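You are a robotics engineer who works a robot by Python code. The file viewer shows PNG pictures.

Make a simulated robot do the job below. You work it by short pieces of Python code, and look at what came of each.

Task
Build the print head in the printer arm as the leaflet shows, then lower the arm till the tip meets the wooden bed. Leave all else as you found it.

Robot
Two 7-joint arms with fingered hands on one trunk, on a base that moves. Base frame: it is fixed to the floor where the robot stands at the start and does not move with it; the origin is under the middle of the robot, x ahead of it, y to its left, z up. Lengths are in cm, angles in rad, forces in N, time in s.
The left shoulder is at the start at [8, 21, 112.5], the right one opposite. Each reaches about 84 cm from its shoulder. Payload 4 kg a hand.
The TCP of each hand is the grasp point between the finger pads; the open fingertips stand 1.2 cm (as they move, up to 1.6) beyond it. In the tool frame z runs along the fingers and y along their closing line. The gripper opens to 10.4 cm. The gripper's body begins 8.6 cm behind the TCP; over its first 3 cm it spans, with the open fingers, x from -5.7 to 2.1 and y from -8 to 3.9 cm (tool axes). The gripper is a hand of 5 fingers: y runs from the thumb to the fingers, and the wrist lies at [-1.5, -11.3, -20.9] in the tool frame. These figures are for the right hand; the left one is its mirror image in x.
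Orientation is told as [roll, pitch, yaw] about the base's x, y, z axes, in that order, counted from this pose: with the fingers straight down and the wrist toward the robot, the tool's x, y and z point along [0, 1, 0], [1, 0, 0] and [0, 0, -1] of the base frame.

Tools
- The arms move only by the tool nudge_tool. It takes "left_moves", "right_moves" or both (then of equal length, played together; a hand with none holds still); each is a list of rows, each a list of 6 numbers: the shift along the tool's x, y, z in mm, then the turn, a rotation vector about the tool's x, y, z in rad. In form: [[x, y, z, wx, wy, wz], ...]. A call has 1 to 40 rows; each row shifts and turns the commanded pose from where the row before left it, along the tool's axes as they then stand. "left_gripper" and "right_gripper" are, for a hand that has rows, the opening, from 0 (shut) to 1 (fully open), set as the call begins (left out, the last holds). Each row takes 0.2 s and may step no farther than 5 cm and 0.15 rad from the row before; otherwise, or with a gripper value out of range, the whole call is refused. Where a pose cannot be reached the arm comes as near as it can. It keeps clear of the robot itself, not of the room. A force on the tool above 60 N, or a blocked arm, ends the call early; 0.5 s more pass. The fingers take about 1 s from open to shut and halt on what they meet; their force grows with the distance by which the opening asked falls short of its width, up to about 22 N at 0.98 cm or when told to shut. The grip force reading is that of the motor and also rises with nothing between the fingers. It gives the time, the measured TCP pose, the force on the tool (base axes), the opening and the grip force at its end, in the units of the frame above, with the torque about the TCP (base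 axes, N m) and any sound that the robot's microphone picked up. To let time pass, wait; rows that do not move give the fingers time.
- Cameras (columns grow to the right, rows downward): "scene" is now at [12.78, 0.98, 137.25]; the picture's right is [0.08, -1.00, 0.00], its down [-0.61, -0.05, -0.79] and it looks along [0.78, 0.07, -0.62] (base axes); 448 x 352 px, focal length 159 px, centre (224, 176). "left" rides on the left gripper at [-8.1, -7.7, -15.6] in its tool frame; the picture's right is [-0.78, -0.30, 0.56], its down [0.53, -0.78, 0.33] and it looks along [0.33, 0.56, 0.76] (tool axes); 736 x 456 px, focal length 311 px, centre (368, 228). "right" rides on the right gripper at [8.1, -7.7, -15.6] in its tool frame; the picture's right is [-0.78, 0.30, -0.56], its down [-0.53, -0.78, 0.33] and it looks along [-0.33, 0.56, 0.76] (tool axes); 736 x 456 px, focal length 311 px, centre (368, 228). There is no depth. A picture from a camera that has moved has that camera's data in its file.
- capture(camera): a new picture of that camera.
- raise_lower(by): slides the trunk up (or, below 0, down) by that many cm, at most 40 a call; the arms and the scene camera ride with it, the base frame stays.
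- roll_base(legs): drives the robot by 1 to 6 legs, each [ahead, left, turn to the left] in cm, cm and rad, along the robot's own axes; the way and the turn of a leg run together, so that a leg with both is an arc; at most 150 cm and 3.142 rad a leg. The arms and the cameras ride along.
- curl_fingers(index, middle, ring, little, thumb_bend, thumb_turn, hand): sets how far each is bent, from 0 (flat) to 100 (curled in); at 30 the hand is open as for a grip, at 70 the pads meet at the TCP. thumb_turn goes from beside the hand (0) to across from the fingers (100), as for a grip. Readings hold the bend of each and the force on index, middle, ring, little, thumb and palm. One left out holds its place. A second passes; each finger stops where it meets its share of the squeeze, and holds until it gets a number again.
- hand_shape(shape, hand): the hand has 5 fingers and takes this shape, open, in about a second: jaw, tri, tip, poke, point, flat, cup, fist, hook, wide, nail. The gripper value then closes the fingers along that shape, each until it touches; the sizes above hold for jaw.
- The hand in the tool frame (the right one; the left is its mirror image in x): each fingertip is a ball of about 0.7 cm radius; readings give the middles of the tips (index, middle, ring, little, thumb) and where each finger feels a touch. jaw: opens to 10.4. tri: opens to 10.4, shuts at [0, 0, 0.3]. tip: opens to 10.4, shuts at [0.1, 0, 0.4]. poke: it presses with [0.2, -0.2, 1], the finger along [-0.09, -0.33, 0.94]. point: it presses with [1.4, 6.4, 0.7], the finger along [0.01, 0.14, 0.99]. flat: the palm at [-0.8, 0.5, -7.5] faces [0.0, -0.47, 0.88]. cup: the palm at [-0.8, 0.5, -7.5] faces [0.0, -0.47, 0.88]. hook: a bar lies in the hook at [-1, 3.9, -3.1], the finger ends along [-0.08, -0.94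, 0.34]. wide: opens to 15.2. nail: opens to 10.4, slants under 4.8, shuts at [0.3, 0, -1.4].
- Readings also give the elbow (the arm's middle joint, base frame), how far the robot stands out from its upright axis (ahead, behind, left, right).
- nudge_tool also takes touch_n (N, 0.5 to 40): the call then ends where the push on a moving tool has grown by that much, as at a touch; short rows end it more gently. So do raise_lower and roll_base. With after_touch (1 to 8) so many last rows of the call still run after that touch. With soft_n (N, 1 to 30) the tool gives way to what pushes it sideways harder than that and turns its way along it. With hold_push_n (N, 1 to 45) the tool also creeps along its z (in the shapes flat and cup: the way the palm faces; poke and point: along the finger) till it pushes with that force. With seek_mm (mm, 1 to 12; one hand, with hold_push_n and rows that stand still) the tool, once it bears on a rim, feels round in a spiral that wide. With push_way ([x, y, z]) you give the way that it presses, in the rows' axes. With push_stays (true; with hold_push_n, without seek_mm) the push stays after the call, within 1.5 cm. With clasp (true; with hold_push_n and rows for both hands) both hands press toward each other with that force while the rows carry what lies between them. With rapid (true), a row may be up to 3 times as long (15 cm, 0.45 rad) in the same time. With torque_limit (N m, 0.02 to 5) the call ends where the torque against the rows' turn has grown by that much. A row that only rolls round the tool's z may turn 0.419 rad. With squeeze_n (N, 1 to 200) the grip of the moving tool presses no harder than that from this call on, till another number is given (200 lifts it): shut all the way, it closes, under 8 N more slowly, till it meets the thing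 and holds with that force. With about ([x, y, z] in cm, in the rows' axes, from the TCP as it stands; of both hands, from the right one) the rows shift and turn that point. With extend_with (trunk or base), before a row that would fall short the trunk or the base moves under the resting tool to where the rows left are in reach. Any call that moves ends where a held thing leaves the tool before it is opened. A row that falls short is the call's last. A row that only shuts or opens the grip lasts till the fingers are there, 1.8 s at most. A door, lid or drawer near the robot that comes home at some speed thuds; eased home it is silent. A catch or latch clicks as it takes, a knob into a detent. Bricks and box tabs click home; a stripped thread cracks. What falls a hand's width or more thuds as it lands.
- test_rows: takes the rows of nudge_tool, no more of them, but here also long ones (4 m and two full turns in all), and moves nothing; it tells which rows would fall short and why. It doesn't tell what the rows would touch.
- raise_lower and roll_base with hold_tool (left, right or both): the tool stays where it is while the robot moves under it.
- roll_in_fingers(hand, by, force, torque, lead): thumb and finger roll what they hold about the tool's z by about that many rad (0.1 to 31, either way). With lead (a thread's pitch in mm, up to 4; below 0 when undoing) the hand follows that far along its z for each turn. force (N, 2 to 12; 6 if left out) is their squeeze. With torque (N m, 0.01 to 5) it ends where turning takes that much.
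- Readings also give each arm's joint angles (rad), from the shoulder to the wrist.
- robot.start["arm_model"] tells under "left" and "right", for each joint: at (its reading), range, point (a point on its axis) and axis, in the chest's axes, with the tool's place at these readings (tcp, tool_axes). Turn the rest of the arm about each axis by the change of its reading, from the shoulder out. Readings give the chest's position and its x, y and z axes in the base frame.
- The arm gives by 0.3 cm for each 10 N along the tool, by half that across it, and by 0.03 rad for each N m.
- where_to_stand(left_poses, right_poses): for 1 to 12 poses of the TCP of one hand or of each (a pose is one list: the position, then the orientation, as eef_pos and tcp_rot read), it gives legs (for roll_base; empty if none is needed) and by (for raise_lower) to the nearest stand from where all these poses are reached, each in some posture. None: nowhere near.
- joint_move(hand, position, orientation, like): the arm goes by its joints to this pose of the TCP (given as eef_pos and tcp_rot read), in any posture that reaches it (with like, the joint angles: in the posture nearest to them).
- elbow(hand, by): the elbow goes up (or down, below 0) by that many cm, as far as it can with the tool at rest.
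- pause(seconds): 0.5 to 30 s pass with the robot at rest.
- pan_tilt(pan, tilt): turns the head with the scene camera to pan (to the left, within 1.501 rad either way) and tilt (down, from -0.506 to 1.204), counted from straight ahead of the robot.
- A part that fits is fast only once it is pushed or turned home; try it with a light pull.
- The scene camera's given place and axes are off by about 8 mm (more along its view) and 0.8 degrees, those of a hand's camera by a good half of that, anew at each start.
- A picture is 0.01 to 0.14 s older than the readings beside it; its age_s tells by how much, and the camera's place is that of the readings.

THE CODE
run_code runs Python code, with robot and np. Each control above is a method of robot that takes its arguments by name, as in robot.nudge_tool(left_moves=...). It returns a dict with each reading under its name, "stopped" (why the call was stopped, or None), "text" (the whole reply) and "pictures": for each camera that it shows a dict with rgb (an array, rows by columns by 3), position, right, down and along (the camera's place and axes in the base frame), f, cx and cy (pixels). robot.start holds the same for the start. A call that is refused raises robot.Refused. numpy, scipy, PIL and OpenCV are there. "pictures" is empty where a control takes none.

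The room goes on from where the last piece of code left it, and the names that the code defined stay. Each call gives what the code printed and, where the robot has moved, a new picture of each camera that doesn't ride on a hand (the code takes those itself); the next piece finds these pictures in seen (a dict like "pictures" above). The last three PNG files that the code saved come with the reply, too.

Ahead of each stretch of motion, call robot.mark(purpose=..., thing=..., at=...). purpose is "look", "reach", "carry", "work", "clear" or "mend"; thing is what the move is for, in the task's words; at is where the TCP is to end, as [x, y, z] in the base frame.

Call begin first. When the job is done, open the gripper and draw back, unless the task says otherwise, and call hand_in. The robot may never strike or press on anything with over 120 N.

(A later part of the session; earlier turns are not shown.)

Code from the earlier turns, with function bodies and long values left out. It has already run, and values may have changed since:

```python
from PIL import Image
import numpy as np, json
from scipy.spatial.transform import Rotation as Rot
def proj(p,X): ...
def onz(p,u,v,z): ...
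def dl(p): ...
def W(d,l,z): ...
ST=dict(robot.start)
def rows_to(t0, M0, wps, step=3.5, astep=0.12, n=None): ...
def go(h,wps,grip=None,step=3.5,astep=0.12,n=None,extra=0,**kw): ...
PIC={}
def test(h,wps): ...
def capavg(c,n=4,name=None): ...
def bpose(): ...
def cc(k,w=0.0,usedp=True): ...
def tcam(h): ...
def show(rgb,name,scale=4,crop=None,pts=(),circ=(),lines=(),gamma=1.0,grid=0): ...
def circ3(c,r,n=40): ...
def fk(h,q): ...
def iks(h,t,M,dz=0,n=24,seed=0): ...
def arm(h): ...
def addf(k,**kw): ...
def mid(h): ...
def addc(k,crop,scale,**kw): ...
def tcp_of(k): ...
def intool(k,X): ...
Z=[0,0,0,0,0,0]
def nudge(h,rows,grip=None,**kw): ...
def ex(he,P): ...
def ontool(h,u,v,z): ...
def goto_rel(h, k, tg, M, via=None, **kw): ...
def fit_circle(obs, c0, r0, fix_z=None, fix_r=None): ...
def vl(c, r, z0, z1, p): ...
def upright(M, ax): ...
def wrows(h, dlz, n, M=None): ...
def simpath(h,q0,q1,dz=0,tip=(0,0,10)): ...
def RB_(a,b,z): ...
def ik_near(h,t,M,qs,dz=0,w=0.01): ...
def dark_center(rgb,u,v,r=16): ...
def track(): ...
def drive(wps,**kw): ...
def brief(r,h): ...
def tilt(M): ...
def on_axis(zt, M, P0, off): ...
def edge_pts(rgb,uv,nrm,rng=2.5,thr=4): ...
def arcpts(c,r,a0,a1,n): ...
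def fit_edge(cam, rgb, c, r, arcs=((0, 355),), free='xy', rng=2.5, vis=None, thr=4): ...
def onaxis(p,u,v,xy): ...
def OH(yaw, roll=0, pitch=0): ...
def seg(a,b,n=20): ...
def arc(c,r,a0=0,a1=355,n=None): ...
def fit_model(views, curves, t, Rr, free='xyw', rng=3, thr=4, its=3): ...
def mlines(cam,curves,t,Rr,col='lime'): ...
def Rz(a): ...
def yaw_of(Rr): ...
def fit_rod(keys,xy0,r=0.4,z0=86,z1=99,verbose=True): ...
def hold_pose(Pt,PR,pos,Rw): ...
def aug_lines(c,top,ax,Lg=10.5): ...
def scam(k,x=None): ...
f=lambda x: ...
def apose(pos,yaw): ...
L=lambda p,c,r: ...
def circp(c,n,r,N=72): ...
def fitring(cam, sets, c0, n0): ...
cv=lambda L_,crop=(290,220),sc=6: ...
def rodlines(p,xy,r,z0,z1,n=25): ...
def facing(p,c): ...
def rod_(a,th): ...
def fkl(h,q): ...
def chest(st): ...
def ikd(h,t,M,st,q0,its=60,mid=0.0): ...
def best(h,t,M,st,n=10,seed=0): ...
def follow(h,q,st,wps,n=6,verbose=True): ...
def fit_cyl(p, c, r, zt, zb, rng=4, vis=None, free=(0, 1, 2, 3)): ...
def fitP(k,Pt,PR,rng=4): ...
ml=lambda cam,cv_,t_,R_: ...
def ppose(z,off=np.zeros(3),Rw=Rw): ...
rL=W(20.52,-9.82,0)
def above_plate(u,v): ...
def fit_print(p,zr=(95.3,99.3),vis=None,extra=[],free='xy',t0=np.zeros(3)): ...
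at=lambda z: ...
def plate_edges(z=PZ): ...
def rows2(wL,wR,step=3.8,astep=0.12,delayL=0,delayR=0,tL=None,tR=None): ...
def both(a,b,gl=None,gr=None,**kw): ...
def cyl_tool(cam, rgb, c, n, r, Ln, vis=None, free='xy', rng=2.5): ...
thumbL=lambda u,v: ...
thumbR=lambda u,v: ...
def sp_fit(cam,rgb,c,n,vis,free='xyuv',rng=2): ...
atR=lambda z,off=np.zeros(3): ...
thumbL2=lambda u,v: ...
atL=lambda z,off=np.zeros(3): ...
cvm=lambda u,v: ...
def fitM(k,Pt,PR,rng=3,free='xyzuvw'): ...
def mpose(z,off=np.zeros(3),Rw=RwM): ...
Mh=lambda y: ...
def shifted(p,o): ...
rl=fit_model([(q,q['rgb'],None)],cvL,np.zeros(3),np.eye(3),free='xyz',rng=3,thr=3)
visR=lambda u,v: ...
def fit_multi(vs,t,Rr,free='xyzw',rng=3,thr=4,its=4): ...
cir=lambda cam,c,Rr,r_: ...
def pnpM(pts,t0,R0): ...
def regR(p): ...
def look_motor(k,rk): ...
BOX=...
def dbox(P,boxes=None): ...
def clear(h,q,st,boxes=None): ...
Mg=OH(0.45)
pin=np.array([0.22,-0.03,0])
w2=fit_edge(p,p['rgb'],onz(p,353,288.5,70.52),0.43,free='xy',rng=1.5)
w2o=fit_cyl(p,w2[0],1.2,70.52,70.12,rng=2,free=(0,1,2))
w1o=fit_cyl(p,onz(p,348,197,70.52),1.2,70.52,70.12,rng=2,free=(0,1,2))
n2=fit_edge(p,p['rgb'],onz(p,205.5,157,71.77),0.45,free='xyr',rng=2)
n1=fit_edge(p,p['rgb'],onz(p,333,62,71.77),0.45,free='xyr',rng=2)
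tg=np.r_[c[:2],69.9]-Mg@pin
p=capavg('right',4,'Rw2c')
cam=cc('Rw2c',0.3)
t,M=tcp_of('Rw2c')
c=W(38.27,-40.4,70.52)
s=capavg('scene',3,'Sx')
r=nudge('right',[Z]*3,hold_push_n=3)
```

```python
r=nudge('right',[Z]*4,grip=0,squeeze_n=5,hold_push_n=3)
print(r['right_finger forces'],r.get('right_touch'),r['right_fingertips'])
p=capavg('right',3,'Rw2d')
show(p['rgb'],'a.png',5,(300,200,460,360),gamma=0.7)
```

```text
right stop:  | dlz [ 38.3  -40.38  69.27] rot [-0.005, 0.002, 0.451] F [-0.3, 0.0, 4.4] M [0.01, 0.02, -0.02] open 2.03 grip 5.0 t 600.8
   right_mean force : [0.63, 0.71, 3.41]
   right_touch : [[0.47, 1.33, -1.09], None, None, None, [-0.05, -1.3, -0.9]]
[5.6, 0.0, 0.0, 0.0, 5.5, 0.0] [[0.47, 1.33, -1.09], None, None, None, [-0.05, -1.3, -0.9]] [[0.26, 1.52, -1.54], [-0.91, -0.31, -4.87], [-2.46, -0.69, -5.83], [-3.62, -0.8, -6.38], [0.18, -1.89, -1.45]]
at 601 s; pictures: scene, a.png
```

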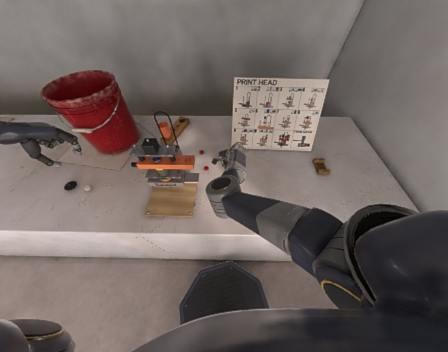

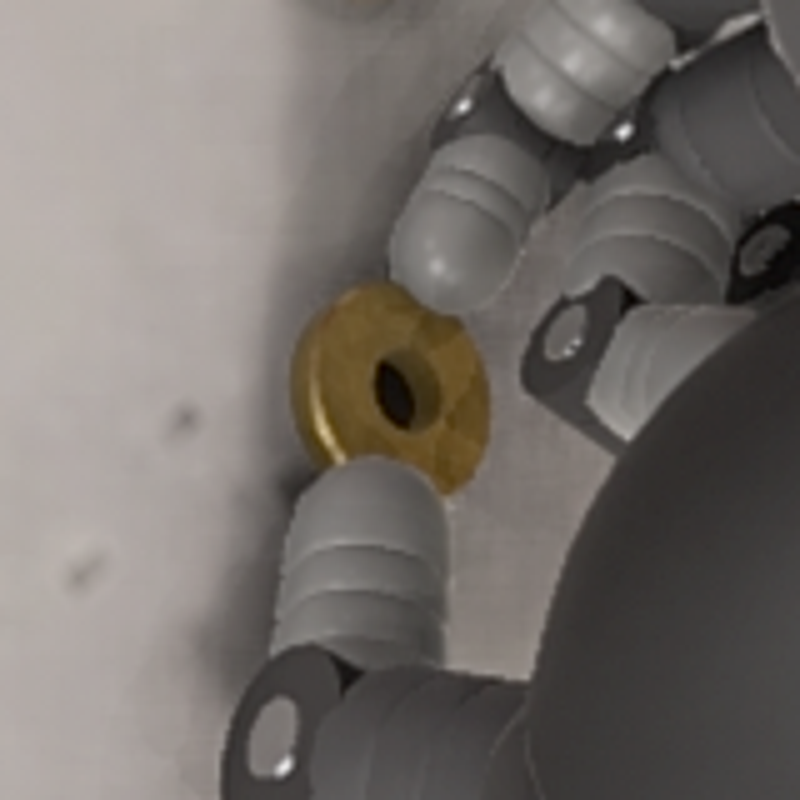

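```python
robot.mark(purpose='carry',thing='brass washer',at=[float(x) for x in W(20.4,-9.8,101.3)])
r=nudge('right',wrows('right',[0,0,3.2],4))
print(r['right_finger forces'],r.get('right_touch'),r['right_fingertips'])
p=capavg('right',4,'Rw2e')
show(p['rgb'],'a.png',5,(300,200,460,360),gamma=0.7)
```

```text
right stop:  | dlz [ 38.23 -40.49  72.33] rot [-0.004, 0.002, 0.451] F [0.5, -0.1, -1.0] M [0.0, 0.0, 0.0] open 1.78 grip 5.0 t 602.2
   right_touch : [[0.35, 1.06, -0.91], None, None, None, [0.11, -1.17, -0.84]]
[4.1, 0.1, 0.1, 0.1, 4.2, 0.0] [[0.35, 1.06, -0.91], None, None, None, [0.11, -1.17, -0.84]] [[0.25, 1.56, -1.46], [-0.89, -0.25, -5.73], [-2.54, -0.64, -6.38], [-3.69, -0.57, -6.91], [0.28, -1.84, -1.5]]
at 602 s; pictures: scene, a.png
```

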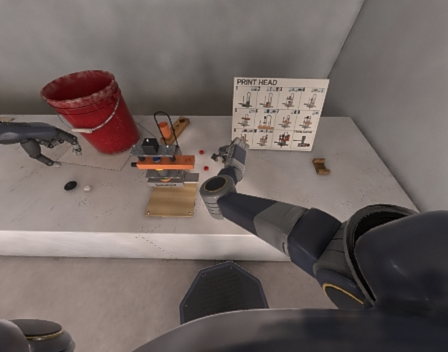

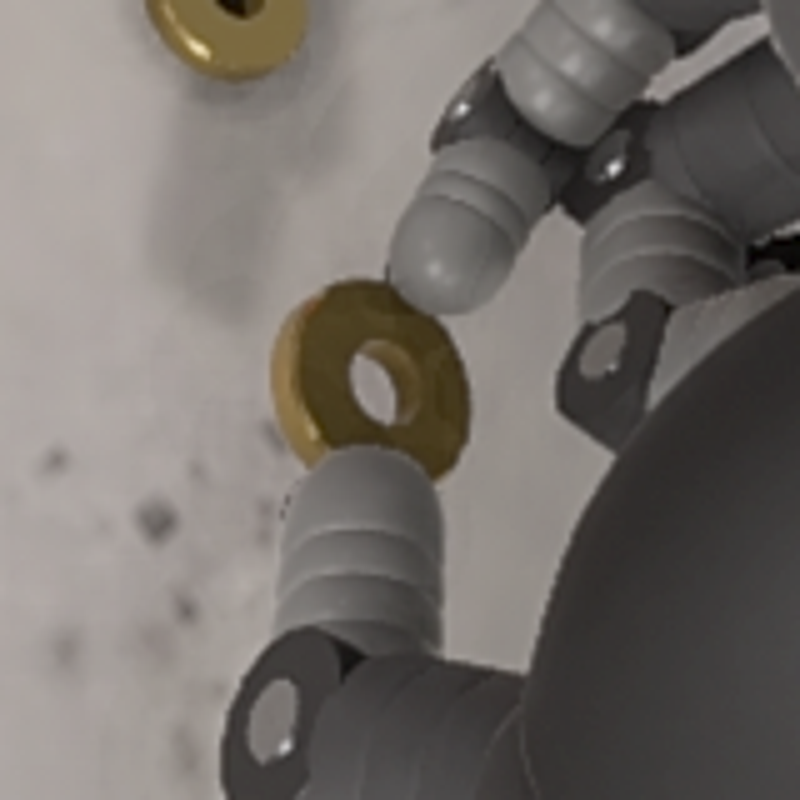

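```python
Rup=np.diag([1.,-1,-1])
def washer_model(cam,c,Rr,ro=1.2,rh=0.43,th=0.4):
    pm=dict(position=Rr.T@(cam['position']-c));a0=facing(pm,np.zeros(3))
    return [arc([0,0,0],rh,0,355,36),arc([0,0,-th],rh,a0+125,a0+235,14),arc([0,0,-0.04],ro-0.02,a0+95,a0+265,30),arc([0,0,-th+0.04],ro-0.02,a0-80,a0+80,30)]
cam=tcam('right');rgb=PIC['Rw2e']['rgb']
c0=onz(cam,377,277,-1.05);print(c0)
def visw(u,v): return not ((v>288 and 356<u<390) or (np.hypot(u-390.5,v-251)<14))
cv_=washer_model(cam,c0,Rup)
for free in ('xy','xyz','xyuv','xyzuv'):
    res=fit_model([(cam,rgb,visw)],cv_,c0,Rup,free=free,rng=2.5,its=4)
    print(free,res[0].round(2),(-res[1][:,2]).round(3),res[2:])
show(rgb,'a.png',10,(340,240,410,310),gamma=0.7,lines=ml(cam,cv_,res[0],res[1]))
```

```text
[ 0.23  0.06 -1.05]
xy [ 0.25  0.07 -1.05] [-0. -0.  1.] (0.36, 76, [0.007, 0.007])
xyz [ 0.39 -0.09 -1.33] [-0. -0.  1.] (0.32, 82, [0.033, 0.035, 0.059])
xyuv [ 0.26  0.08 -1.05] [-0.07 -0.06  1.  ] (0.24, 76, [0.006, 0.008, 0.015, 0.012])
xyzuv [ 0.42 -0.11 -1.38] [-0.03 -0.07  1.  ] (0.14, 83, [0.035, 0.047, 0.072, 0.011, 0.013])
at 602 s; pictures: a.png
```

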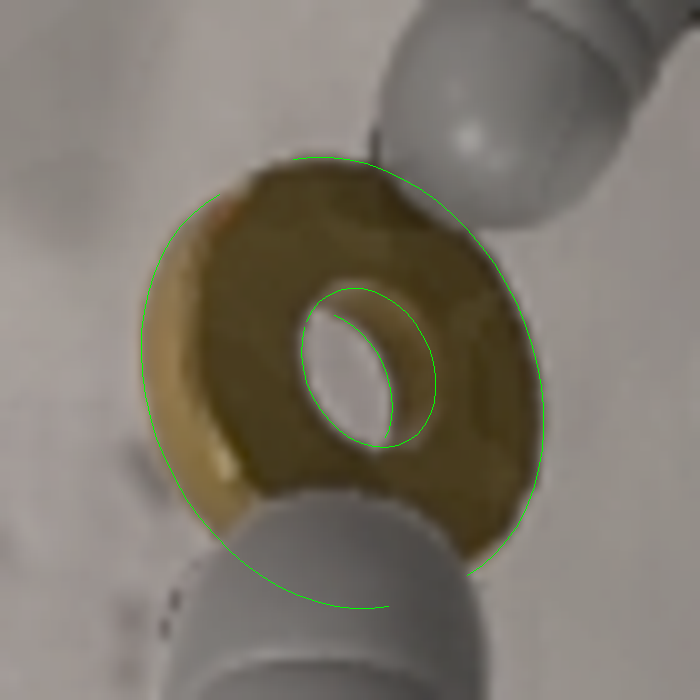

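```python
res=fit_model([(cam,rgb,visw)],cv_,c0,Rup,free='xyuv',rng=2.5,its=4)
wc=res[0];wn=-res[1][:,2]; wb=wc+0.4*wn
print(wc,wn,wb)
Mw=OH(0.45,0,0)
Mw2=upright(Mw,wn);print(Rot.from_matrix(Mw.T@Mw2).as_rotvec())
Mh=Mw@Rot.from_rotvec(0.6*Rot.from_matrix(Mw.T@Mw2).as_rotvec()).as_matrix()
tgt=np.array([*rL[:2],103.0])-Mh@wb
print(dl(tgt))
wps=[(W(35,-39.5,90),Mw),(W(29,-35,104),Mw),(W(24,-27,106.5),Mh),(W(21,-14,106.5),Mh),(tgt+[0,0,2.5],Mh),(tgt,Mh)]
r=test('right',wps)
st=(*bpose(),116.3);print(st)
q=np.array(ST['right_joint angles'])
for w in wps:
    q,wm=follow('right',q,st,[w]);print(clear('right',q,st))
```

```text
[ 0.26  0.08 -1.05] [-0.07 -0.06  1.  ] [ 0.24  0.05 -0.65]
[-0.06  0.07 -0.  ]
[ 20.58 -10.02 102.34]
every row is in reach
right fingertips at the last pose, as now bent (base frame): [[68.8, 16.1, 103.9], [68.4, 13.7, 108.0], [69.3, 12.3, 108.7], [70.2, 11.5, 109.1], [66.5, 13.6, 103.8]]
(np.float64(-30.56052071715979), np.float64(-42.08246630878769), np.float64(0.2652075033411623), 116.3)
[ 35. -40.  90.] err 0.0 mg 0.83 [-0.7   1.29  1.4   1.28 -0.81 -1.18 -0.8 ] [ -3. -36. 108.]
{'fore': np.float64(14.9), 'wrist': np.float64(13.0), 'cam': np.float64(9.9), 'elb': np.float64(18.9)}
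[ 29. -35. 104.] err 0.0 mg 0.59 [-0.89  1.52  1.2   1.44 -1.07 -1.42 -0.66] [ -7. -32. 114.]
{'fore': np.float64(21.7), 'wrist': np.float64(17.9), 'cam': np.float64(17.0), 'elb': np.float64(23.8)}
[ 24. -27. 106.] err 0.0 mg 0.61 [-1.09  1.54  1.15  1.44 -1.14 -1.39 -0.45] [-13. -31. 115.]
{'fore': np.float64(22.3), 'wrist': np.float64(14.7), 'cam': np.float64(16.5), 'elb': np.float64(28.7)}
[ 21. -14. 106.] err 0.0 mg 0.63 [-1.14  1.53  1.06  1.06 -1.22 -1.31 -0.01] [-14. -31. 114.]
{'fore': np.float64(18.8), 'wrist': np.float64(9.8), 'cam': np.float64(16.7), 'elb': np.float64(29.7)}
[ 21. -10. 105.] err 0.0 mg 0.66 [-1.11  1.5   1.01  0.89 -1.2  -1.27  0.14] [-13. -31. 113.]
{'fore': np.float64(17.1), 'wrist': np.float64(8.3), 'cam': np.float64(16.0), 'elb': np.float64(28.4)}
[ 21. -10. 102.] err 0.0 mg 0.72 [-1.11  1.44  1.    0.92 -1.15 -1.25  0.14] [-13. -31. 111.]
{'fore': np.float64(14.8), 'wrist': np.float64(5.8), 'cam': np.float64(13.8), 'elb': np.float64(27.8)}
at 602 s; pictures: scene
```

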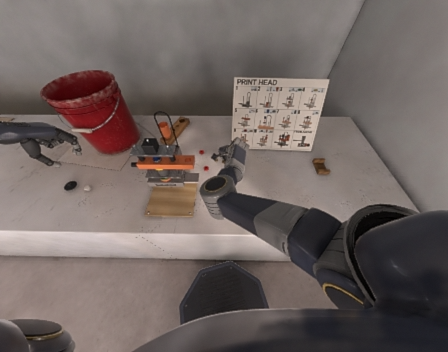

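```python
robot.mark(purpose='carry',thing='brass washer',at=[float(x) for x in tgt])
wps=[(W(35,-39.5,90),Mw),(W(30,-36,102),Mw),(W(26,-30,106),Mh),(W(21.2,-14.5,106),Mh),(tgt+[0,0,2.0],Mh),(tgt,Mh)]
r=go('right',wps,step=3.0,extra=1)
print(r['right_finger forces'],r.get('right_touch'))
p=capavg('right',4,'Rw2f');pl=capavg('left',4,'Lw2f')
cam=cc('Rw2f',0.3);cl_=shifted(cc('Lw2f',0.3),rl[0])
def rodtop(p,xy): return [L(p,np.array([*xy[:2],102.03]),0.3)]+[[tuple(q) for q in proj(p,c_[0])] for c_ in rodlines(p,xy,0.39,99.9,101.95)]
show(p['rgb'],'a.png',4,(230,160,480,400),gamma=0.7,lines=rodtop(cam,rL))
show(pl['rgb'],'b.png',2,None,gamma=0.7,lines=rodtop(cl_,rL))
```

```text
right stop:  | dlz [ 20.51  -9.99 102.37] rot [0.044, -0.037, 0.447] F [0.0, -0.3, -0.1] M [0.01, 0.0, -0.02] open 1.78 grip 4.8 t 607.2
   right_touch : [[-0.01, 1.12, -0.75], None, None, None, [0.03, -1.07, -0.87]]
[4.6, 0.0, 0.0, 0.0, 4.3, 0.0] [[-0.01, 1.12, -0.75], None, None, None, [0.03, -1.07, -0.87]]
at 607 s; pictures: scene, a.png, b.png
```

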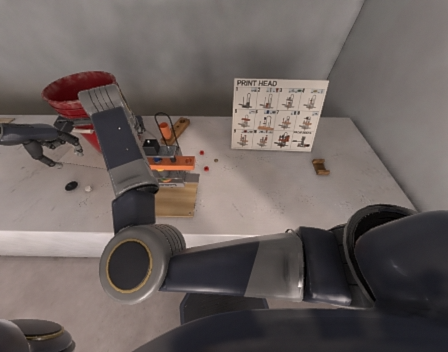

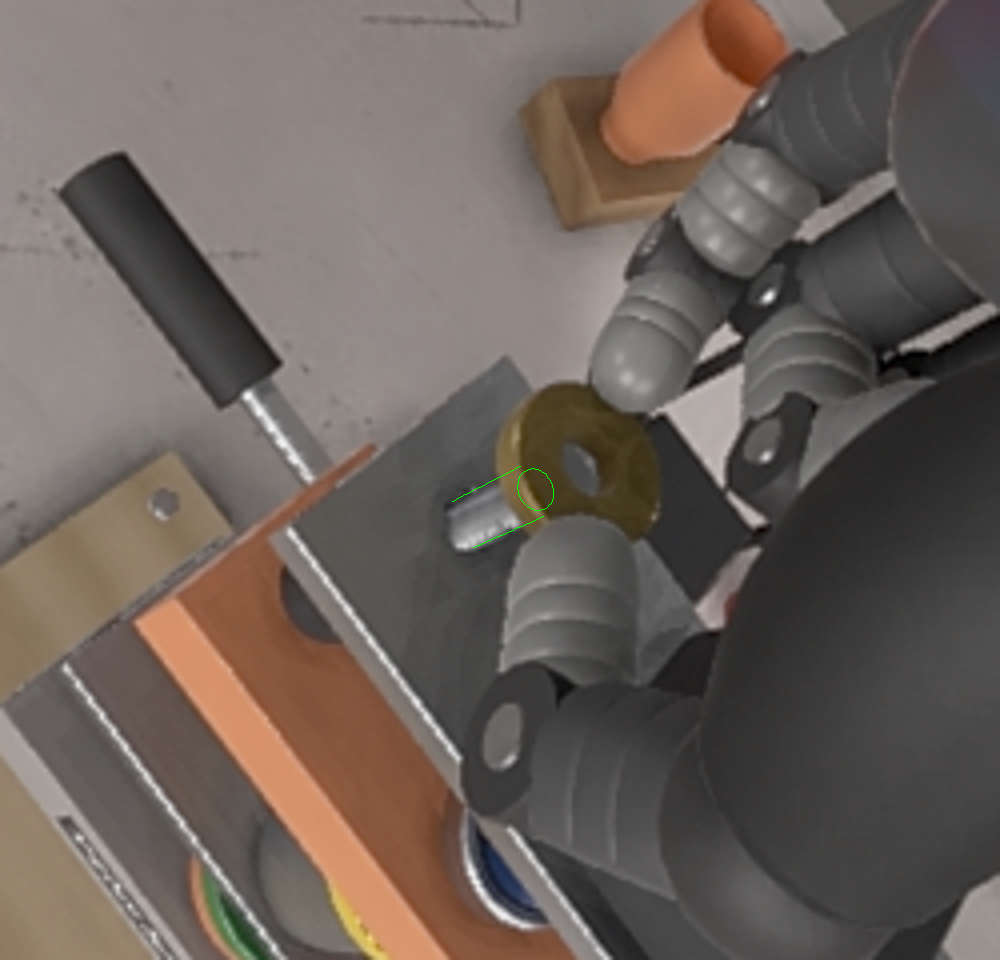

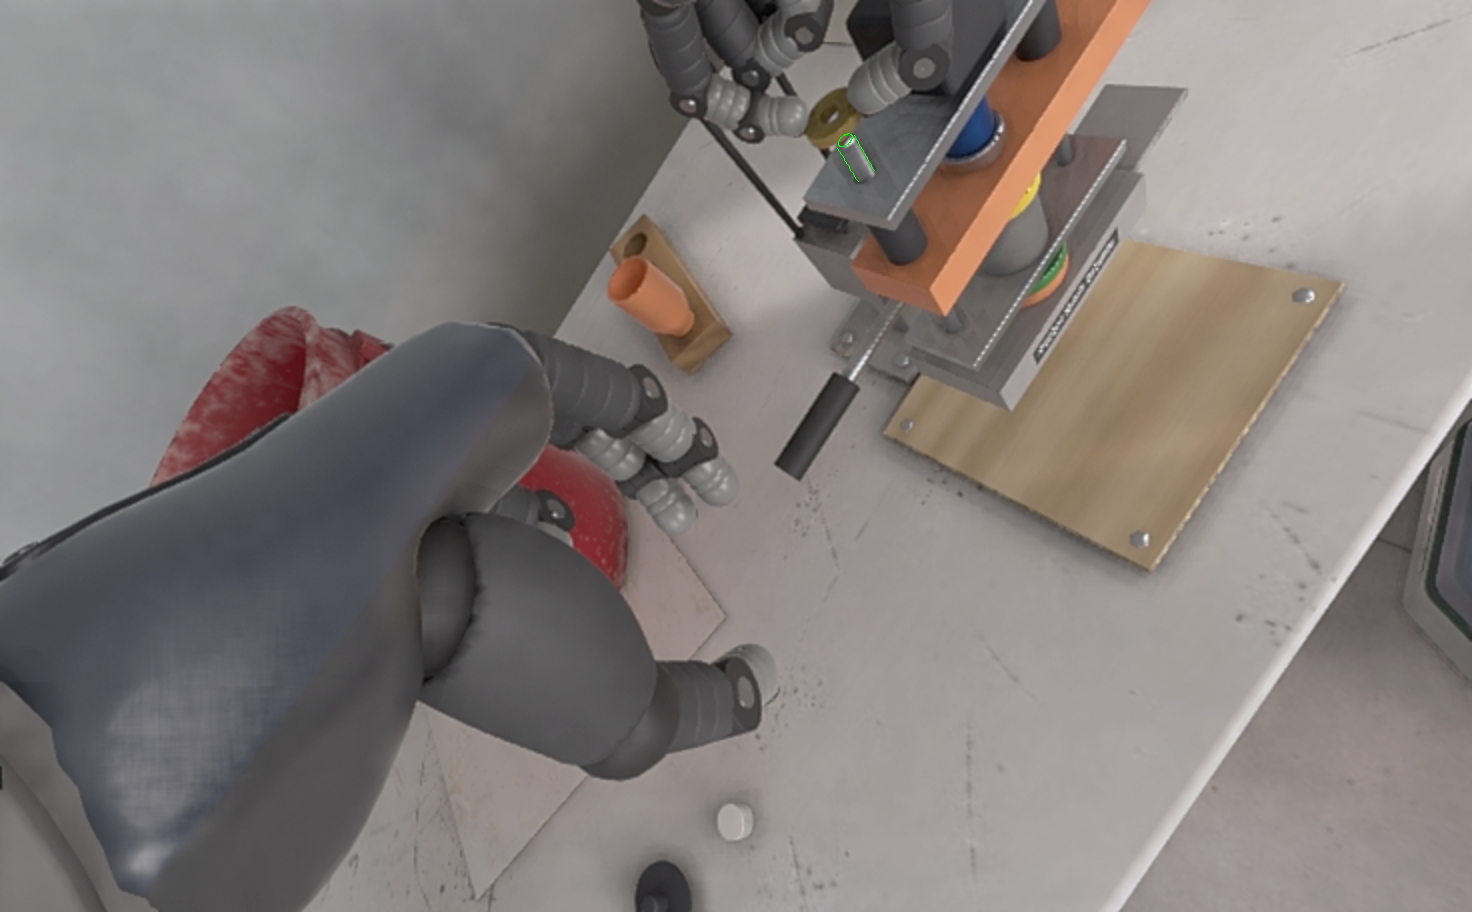

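```python
def reg_rod(cam,xy,zb,vis=None,top=True,z1=101.9,rng=2.5):
    # shift of the camera (across its view) that puts the rod's sides, foot (and top) on the picture
    a0=facing(cam,xy)
    cv_=rodlines(cam,xy,0.39,zb+0.1,z1,14)+[arc([xy[0],xy[1],zb],0.40,a0-70,a0+70,10)]
    if top: cv_.append(arc([xy[0],xy[1],102.0],0.34,a0+110,a0+250,10))
    cv_=[(c[0]-np.array([xy[0],xy[1],0]),c[1]) for c in cv_]
    res=fit_model([(cam,cam['rgb'],vis)],cv_,np.array([xy[0],xy[1],0.]),np.eye(3),free='xy',rng=rng,its=4)
    return res[0]-np.array([xy[0],xy[1],0]),res[2:],ml(cam,cv_,res[0],res[1])
cam=cc('Rw2f',0.3);cl_=shifted(cc('Lw2f',0.3),rl[0])
oR,iR,lnR=reg_rod(cam,rL,99.87,top=False,z1=101.2);print(oR.round(2),iR)
oL,iL,lnL=reg_rod(cl_,rL,99.87);print(oL.round(2),iL)
cR=shifted(cam,oR);cL=shifted(cl_,oL)
t,M=tcp_of('Rw2f');c0=t-oR+M@wc;print(dl(c0))
nz=-(M@wn);xx=np.cross([0,1,0],nz);xx/=np.linalg.norm(xx);Rr=np.c_[xx,np.cross(nz,xx),nz]
vs=[(cR,cR['rgb'],washer_model(cR,c0,Rr)[:3]),(cL,cL['rgb'],washer_model(cL,c0,Rr)[:3])]
for free in ('xyz','xyzuv'):
    res=fit_multi(vs,c0,Rr,free=free,rng=2);print(dl(res[0]),dl(res[1][:,2])-dl(np.zeros(3)),res[2:])
a=show(cR['rgb'],None,10,(330,245,410,315),gamma=0.7,lines=lnR+ml(cR,washer_model(cR,c0,Rr),res[0],res[1]))
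b=show(cL['rgb'],None,14,(392,40,442,100),gamma=0.7,lines=lnL+ml(cL,washer_model(cL,c0,Rr),res[0],res[1]))
im=Image.new('RGB',(1500,840));im.paste(a,(0,0));im.paste(b,(800,0));im.save('a.png')
```

```text
[0.06 0.02 0.  ] (0.31, 22, [0.02, 0.008])
[0.04 0.01 0.  ] (0.24, 35, [0.019, 0.009])
[ 20.45  -9.83 103.33]
[ 20.42  -9.83 103.44] [0.01 0.03 1.  ] (0.26, 121)
[ 20.42  -9.82 103.45] [0.04 0.05 1.  ] (0.25, 127)
at 607 s; pictures: a.png
```

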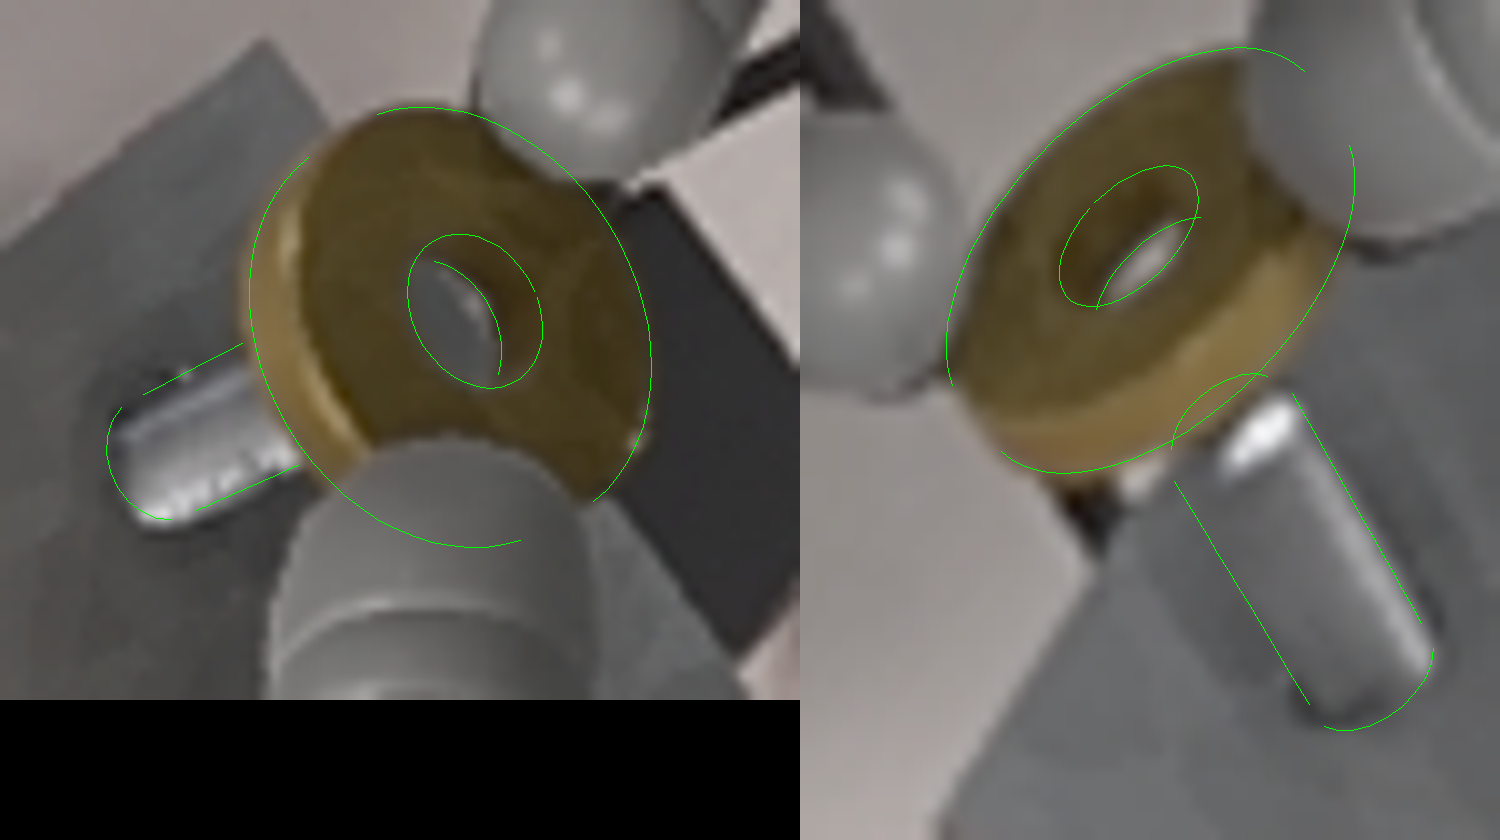

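```python
r=nudge('right',wrows('right',[0.10,0.02,-0.65],2)+[Z])
def wash_fit(kR,kL,xy,zb,wc,wn,regL=None,crops=((330,245,410,315),(392,40,442,100)),z1=101.0):
    cam=cc(kR,0.3)
    oR,iR,lnR=reg_rod(cam,xy,zb,top=False,z1=z1);print('R',oR.round(2),iR)
    cR=shifted(cam,oR)
    t,M=tcp_of(kR);c0=t-oR+M@wc;print('in hand',dl(c0))
    nz=-(M@wn);xx=np.cross([0,1,0],nz);xx/=np.linalg.norm(xx);Rr=np.c_[xx,np.cross(nz,xx),nz]
    vs=[(cR,cR['rgb'],washer_model(cR,c0,Rr)[:3])]
    if kL:
        cl_=shifted(cc(kL,0.3),rl[0]);oL,iL,lnL=reg_rod(cl_,xy,zb,top=False,z1=z1+0.3);print('L',oL.round(2),iL);cL=shifted(cl_,oL)
        vs.append((cL,cL['rgb'],washer_model(cL,c0,Rr)[:3]))
    for free in (('xyz','xyzuv') if kL else ('xy','xyuv')):
        res=fit_multi(vs,c0,Rr,free=free,rng=2);print(free,dl(res[0]),dl(res[1][:,2])-dl(np.zeros(3)),'bottom',dl(res[0]-0.45*res[1][:,2]),res[2:])
    a=show(cR['rgb'],None,10,crops[0],gamma=0.7,lines=lnR+ml(cR,washer_model(cR,c0,Rr),res[0],res[1]))
    im=Image.new('RGB',(1500,840));im.paste(a,(0,0))
    if kL: im.paste(show(cL['rgb'],None,14,crops[1],gamma=0.7,lines=lnL+ml(cL,washer_model(cL,c0,Rr),res[0],res[1])),(800,0))
    im.save('a.png');return res
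p=capavg('right',4,'Rw2g');pl=capavg('left',4,'Lw2g')
res=wash_fit('Rw2g','Lw2g',rL,99.87,wc,wn,z1=100.6)
```

```text
right stop:  | dlz [ 20.55  -9.86 101.78] rot [0.044, -0.037, 0.447] F [-0.8, 0.7, -0.4] M [0.0, -0.02, -0.01] open 1.78 grip 5.1 t 608.0
   right_touch : [[-0.01, 1.17, -0.79], None, None, None, [0.0, -1.14, -0.82]]
R [ 0.02 -0.03  0.  ] (0.19, 26, [0.012, 0.007])
in hand [ 20.47  -9.57 102.69]
L [0.05 0.   0.  ] (0.14, 37, [0.019, 0.008])
xyz [ 20.32  -9.53 102.95] [0.01 0.03 1.  ] bottom [ 20.32  -9.55 102.5 ] (0.36, 136)
xyzuv [ 20.35  -9.52 102.95] [0.08 0.08 0.99] bottom [ 20.32  -9.56 102.5 ] (0.26, 145)
at 608 s; pictures: scene, a.png
```

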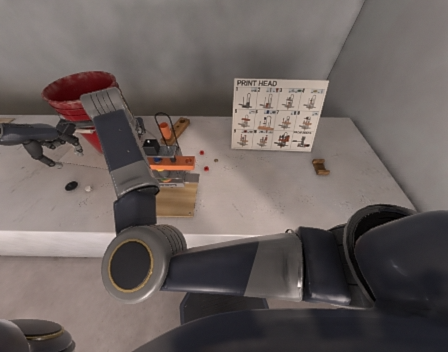

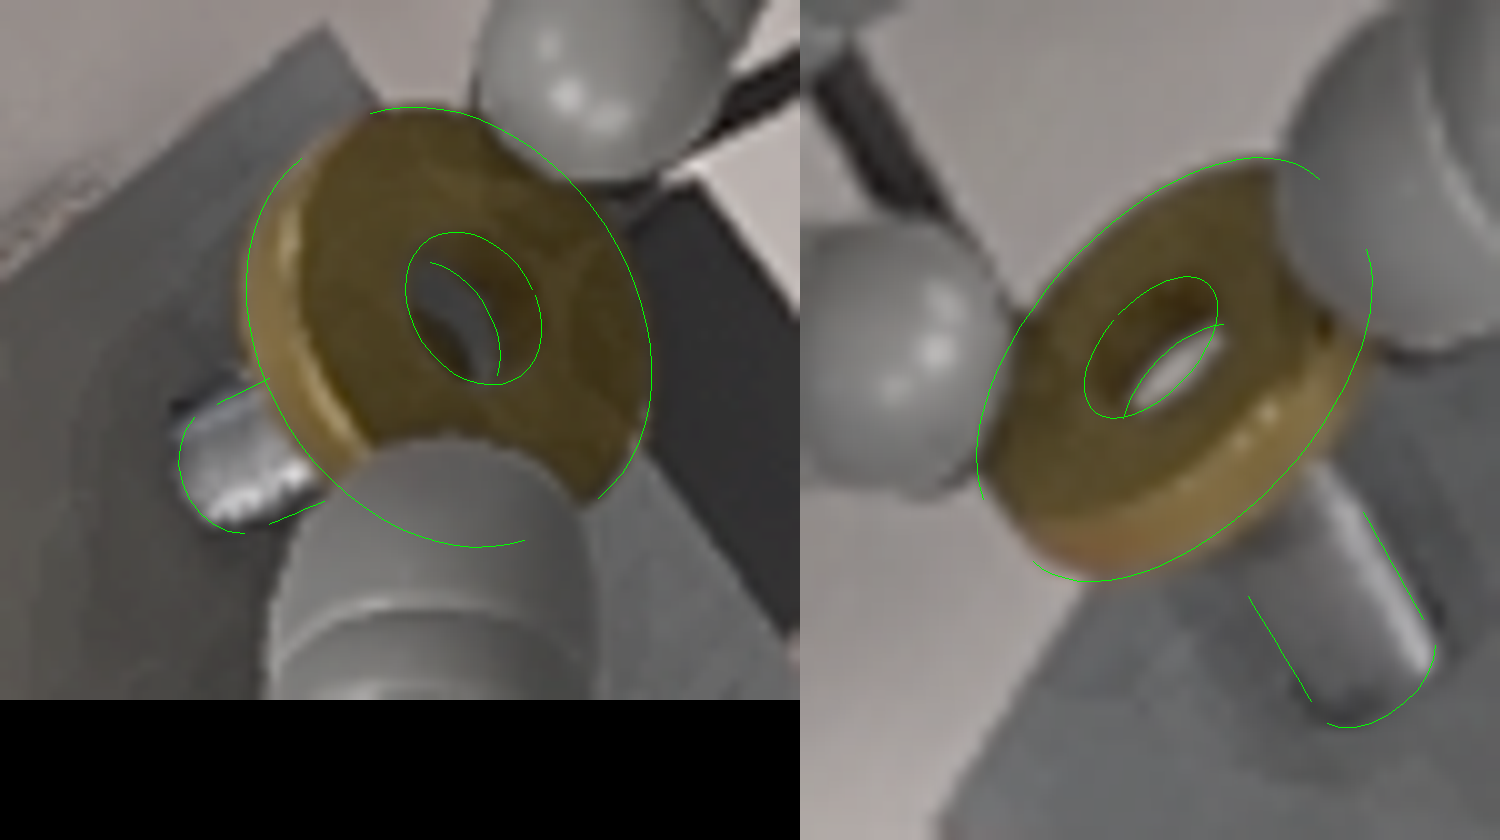

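```python
r=nudge('right',wrows('right',[0.10,-0.21,-0.1],1)+[Z])
p=capavg('right',4,'Rw2h');pl=capavg('left',4,'Lw2h')
res=wash_fit('Rw2h','Lw2h',rL,99.87,wc,wn,z1=100.6)
```

```text
right stop:  | dlz [ 20.81 -10.14 101.64] rot [0.044, -0.037, 0.447] F [-0.4, 0.1, -0.3] M [-0.02, -0.04, 0.02] open 1.78 grip 5.2 t 608.5
   right_touch : [[0.02, 1.16, -0.83], None, None, None, [-0.01, -1.16, -0.78]]
R [ 0.14 -0.    0.  ] (0.12, 20, [0.014, 0.006])
in hand [ 20.63  -9.83 102.81]
L [ 0.06 -0.    0.  ] (0.25, 38, [0.02, 0.008])
xyz [ 20.59  -9.83 102.92] [0.01 0.03 1.  ] bottom [ 20.59  -9.84 102.47] (0.38, 132)
xyzuv [ 20.65  -9.81 102.9 ] [0.09 0.1  0.99] bottom [ 20.61  -9.86 102.45] (0.28, 135)
at 609 s; pictures: scene, a.png
```

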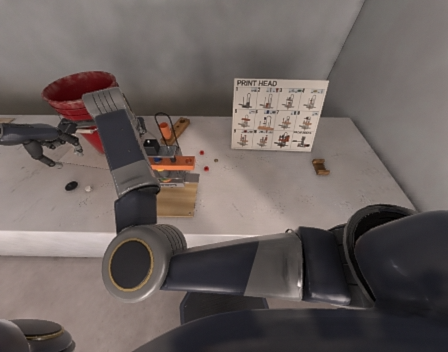

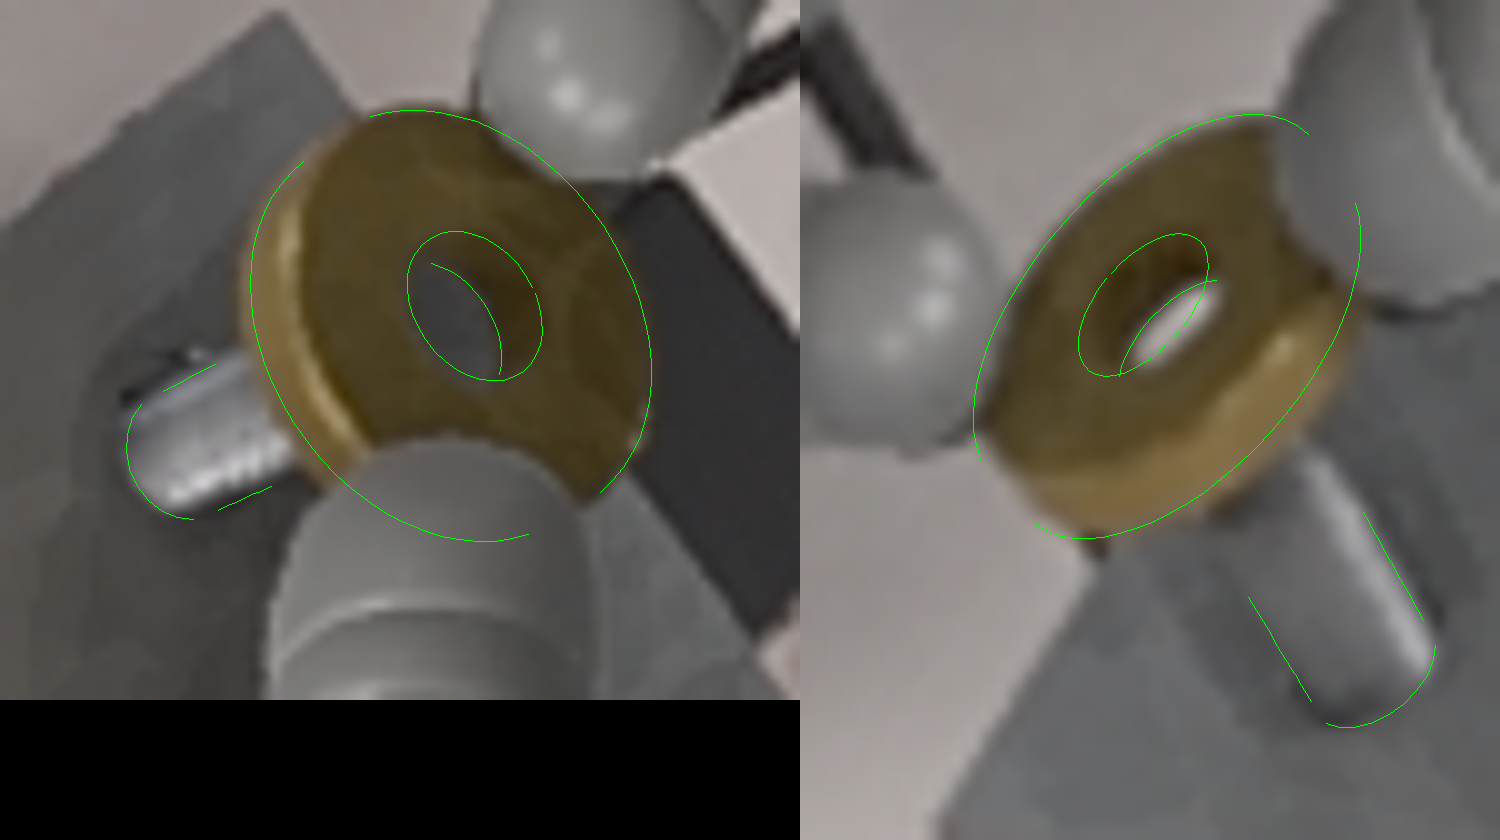

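```python
rows=wrows('right',[-0.08,0.02,-0.2],1)+wrows('right',[0,0,-1.05],5)
r=nudge('right',rows,touch_n=2)
print(r['right_finger forces'],r.get('right_touch'))
p=capavg('right',4,'Rw2i');pl=capavg('left',4,'Lw2i')
a=show(p['rgb'],None,10,(330,245,410,315),gamma=0.7);b=show(pl['rgb'],None,14,(392,40,442,100),gamma=0.7)
im=Image.new('RGB',(1500,840));im.paste(a,(0,0));im.paste(b,(800,0));im.save('a.png')
```

```text
right stop:  | dlz [ 20.58 -10.06 100.3 ] rot [0.042, -0.034, 0.447] F [-0.7, 0.2, -0.4] M [0.05, 0.01, -0.02] open 1.79 grip 5.0 t 610.1
   right_touch : [[0.05, 1.04, -0.79], None, None, None, [0.04, -1.04, -0.83]]
[4.8, 0.1, 0.1, 0.0, 4.5, 0.0] [[0.05, 1.04, -0.79], None, None, None, [0.04, -1.04, -0.83]]
at 610 s; pictures: scene, a.png
```

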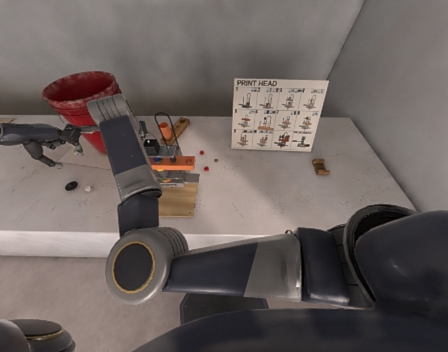

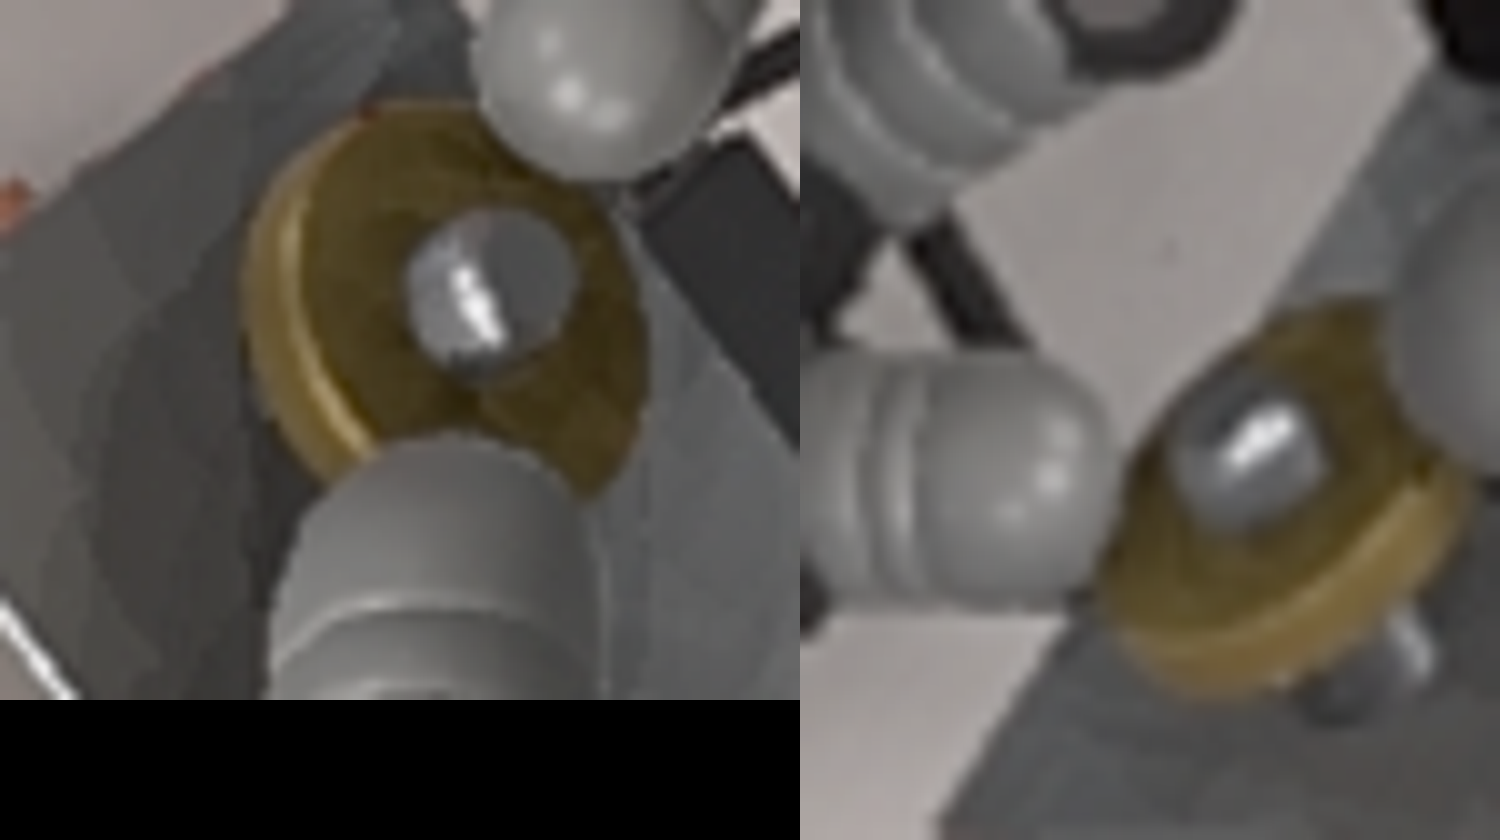

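```python
robot.mark(purpose='clear',thing='brass washer',at=[float(x) for x in W(20.6,-10.1,106)])
r=nudge('right',[Z,Z]+wrows('right',[0,0,3.0],2),grip=0.34)
p=capavg('right',4,'Rw2j');pl=capavg('left',4,'Lw2j')
a=show(p['rgb'],None,5,(270,220,430,380),gamma=0.7);b=show(pl['rgb'],None,10,(390,40,460,120),gamma=0.7)
im=Image.new('RGB',(1500,840));im.paste(a,(0,0));im.paste(b,(800,0));im.save('a.png')
print(BOX)
pin=np.array(pin) if 'pin' in globals() else np.array([0.22,-0.03]);print(pin)
w1=W(41.99,-35.6,70.52)
for hd in (0.2,0.3,0.4):
    M1=OH(hd);t1=W(41.99,-35.6,69.3)-M1@np.array([0.22,-0.03,0])
    wps=[(W(21.2,-14.5,106),OH(0.45)),(W(26,-30,106),OH(0.42)),(W(33,-37,100),OH(0.38)),(t1+[0,0,12],M1),(t1,M1)]
    q=np.array(ST['right_joint angles']);print(hd)
    for w in wps:
        q,wm=follow('right',q,st,[w]);print('   ',{k:float(v) for k,v in clear('right',q,st).items()})
```

```text
right stop:  | dlz [ 20.53 -10.13 103.51] rot [0.041, -0.036, 0.447] F [-0.2, -0.2, 0.3] M [0.02, 0.0, -0.01] open 3.57 grip 0.1 t 612.1
[((18, 23), (-29.2, -8.1), (92, 94.7)), ((18.3, 22.7), (-30.2, -23), (83.3, 84.2)), ((17, 24), (-23.2, -8), (81, 87)), ((31.5, 39.5), (-19, -12.3), (70, 90)), ((38, 40.5), (-19.3, -12), (88, 104)), ((24, 32), (-18.5, -12.8), (81, 85)), ((18, 23), (-23.2, -8.1), (94, 100)), ((18.5, 22.5), (-17.7, -13.6), (99, 104.6)), ((20, 21), (-21.9, -21), (84, 102.1)), ((20, 21), (-10.3, -9.4), (84, 102.1)), ((26.8, 29.2), (-13, 4.5), (83.5, 86))]
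[ 0.22 -0.03  0.  ]
0.2
[ 21. -14. 106.] err 0.0 mg 0.62 [-1.13  1.54  1.08  1.02 -1.27 -1.33 -0.01] [-14. -31. 115.]
    {'fore': 18.5, 'wrist': 9.6, 'cam': 16.1, 'elb': 29.4}
[ 26. -30. 106.] err 0.0 mg 0.59 [-1.02  1.54  1.15  1.41 -1.16 -1.42 -0.48] [-11. -31. 115.]
    {'fore': 22.2, 'wrist': 15.7, 'cam': 16.2, 'elb': 26.7}
[ 33. -37. 100.] err 0.0 mg 0.7 [-0.79  1.47  1.27  1.34 -1.02 -1.31 -0.63] [ -4. -34. 113.]
    {'fore': 19.1, 'wrist': 17.1, 'cam': 14.4, 'elb': 21.3}
[ 42. -36.  81.] err 0.0 mg 0.67 [-0.49  1.19  1.29  0.7  -1.02 -0.82 -0.16] [  1. -40. 105.]
    {'fore': 8.4, 'wrist': 9.9, 'cam': 7.4, 'elb': 15.8}
[ 42. -36.  69.] err 0.01 mg 0.19 [-0.25  1.06  1.12  0.22 -1.14 -0.53  0.18] [  4. -46. 101.]
    {'fore': 7.1, 'wrist': 8.3, 'cam': 7.4, 'elb': 16.4}
0.3
[ 21. -14. 106.] err 0.0 mg 0.62 [-1.13  1.54  1.08  1.02 -1.27 -1.33 -0.01] [-14. -31. 115.]
    {'fore': 18.5, 'wrist': 9.6, 'cam': 16.1, 'elb': 29.4}
[ 26. -30. 106.] err 0.0 mg 0.59 [-1.02  1.54  1.15  1.41 -1.16 -1.42 -0.48] [-11. -31. 115.]
    {'fore': 22.2, 'wrist': 15.7, 'cam': 16.2, 'elb': 26.7}
[ 33. -37. 100.] err 0.0 mg 0.7 [-0.79  1.47  1.27  1.34 -1.02 -1.31 -0.63] [ -4. -34. 113.]
    {'fore': 19.1, 'wrist': 17.1, 'cam': 14.4, 'elb': 21.3}
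[ 42. -36.  81.] err 0.0 mg 0.67 [-0.47  1.2   1.31  0.7  -0.93 -0.83 -0.33] [  2. -40. 105.]
    {'fore': 9.1, 'wrist': 10.8, 'cam': 6.9, 'elb': 15.8}
[ 42. -36.  69.] err 0.01 mg 0.19 [-0.23  1.06  1.16  0.22 -1.03 -0.52 -0.05] [  4. -46. 101.]
    {'fore': 8.1, 'wrist': 9.4, 'cam': 6.9, 'elb': 16.5}
0.4
[ 21. -14. 106.] err 0.0 mg 0.62 [-1.13  1.54  1.08  1.02 -1.27 -1.33 -0.01] [-14. -31. 115.]
    {'fore': 18.5, 'wrist': 9.6, 'cam': 16.1, 'elb': 29.4}
[ 26. -30. 106.] err 0.0 mg 0.59 [-1.02  1.54  1.15  1.41 -1.16 -1.42 -0.48] [-11. -31. 115.]
    {'fore': 22.2, 'wrist': 15.7, 'cam': 16.2, 'elb': 26.7}
[ 33. -37. 100.] err 0.0 mg 0.7 [-0.79  1.47  1.27  1.34 -1.02 -1.31 -0.63] [ -4. -34. 113.]
    {'fore': 19.1, 'wrist': 17.1, 'cam': 14.4, 'elb': 21.3}
[ 42. -36.  81.] err 0.0 mg 0.66 [-0.44  1.2   1.32  0.69 -0.86 -0.85 -0.49] [  2. -41. 105.]
    {'fore': 9.8, 'wrist': 11.7, 'cam': 6.6, 'elb': 15.7}
[ 42. -36.  69.] err 0.01 mg 0.16 [-0.2   1.07  1.18  0.2  -0.93 -0.52 -0.25] [  5. -47. 101.]
    {'fore': 9.1, 'wrist': 10.6, 'cam': 6.4, 'elb': 16.7}
at 612 s; pictures: scene, a.png
```

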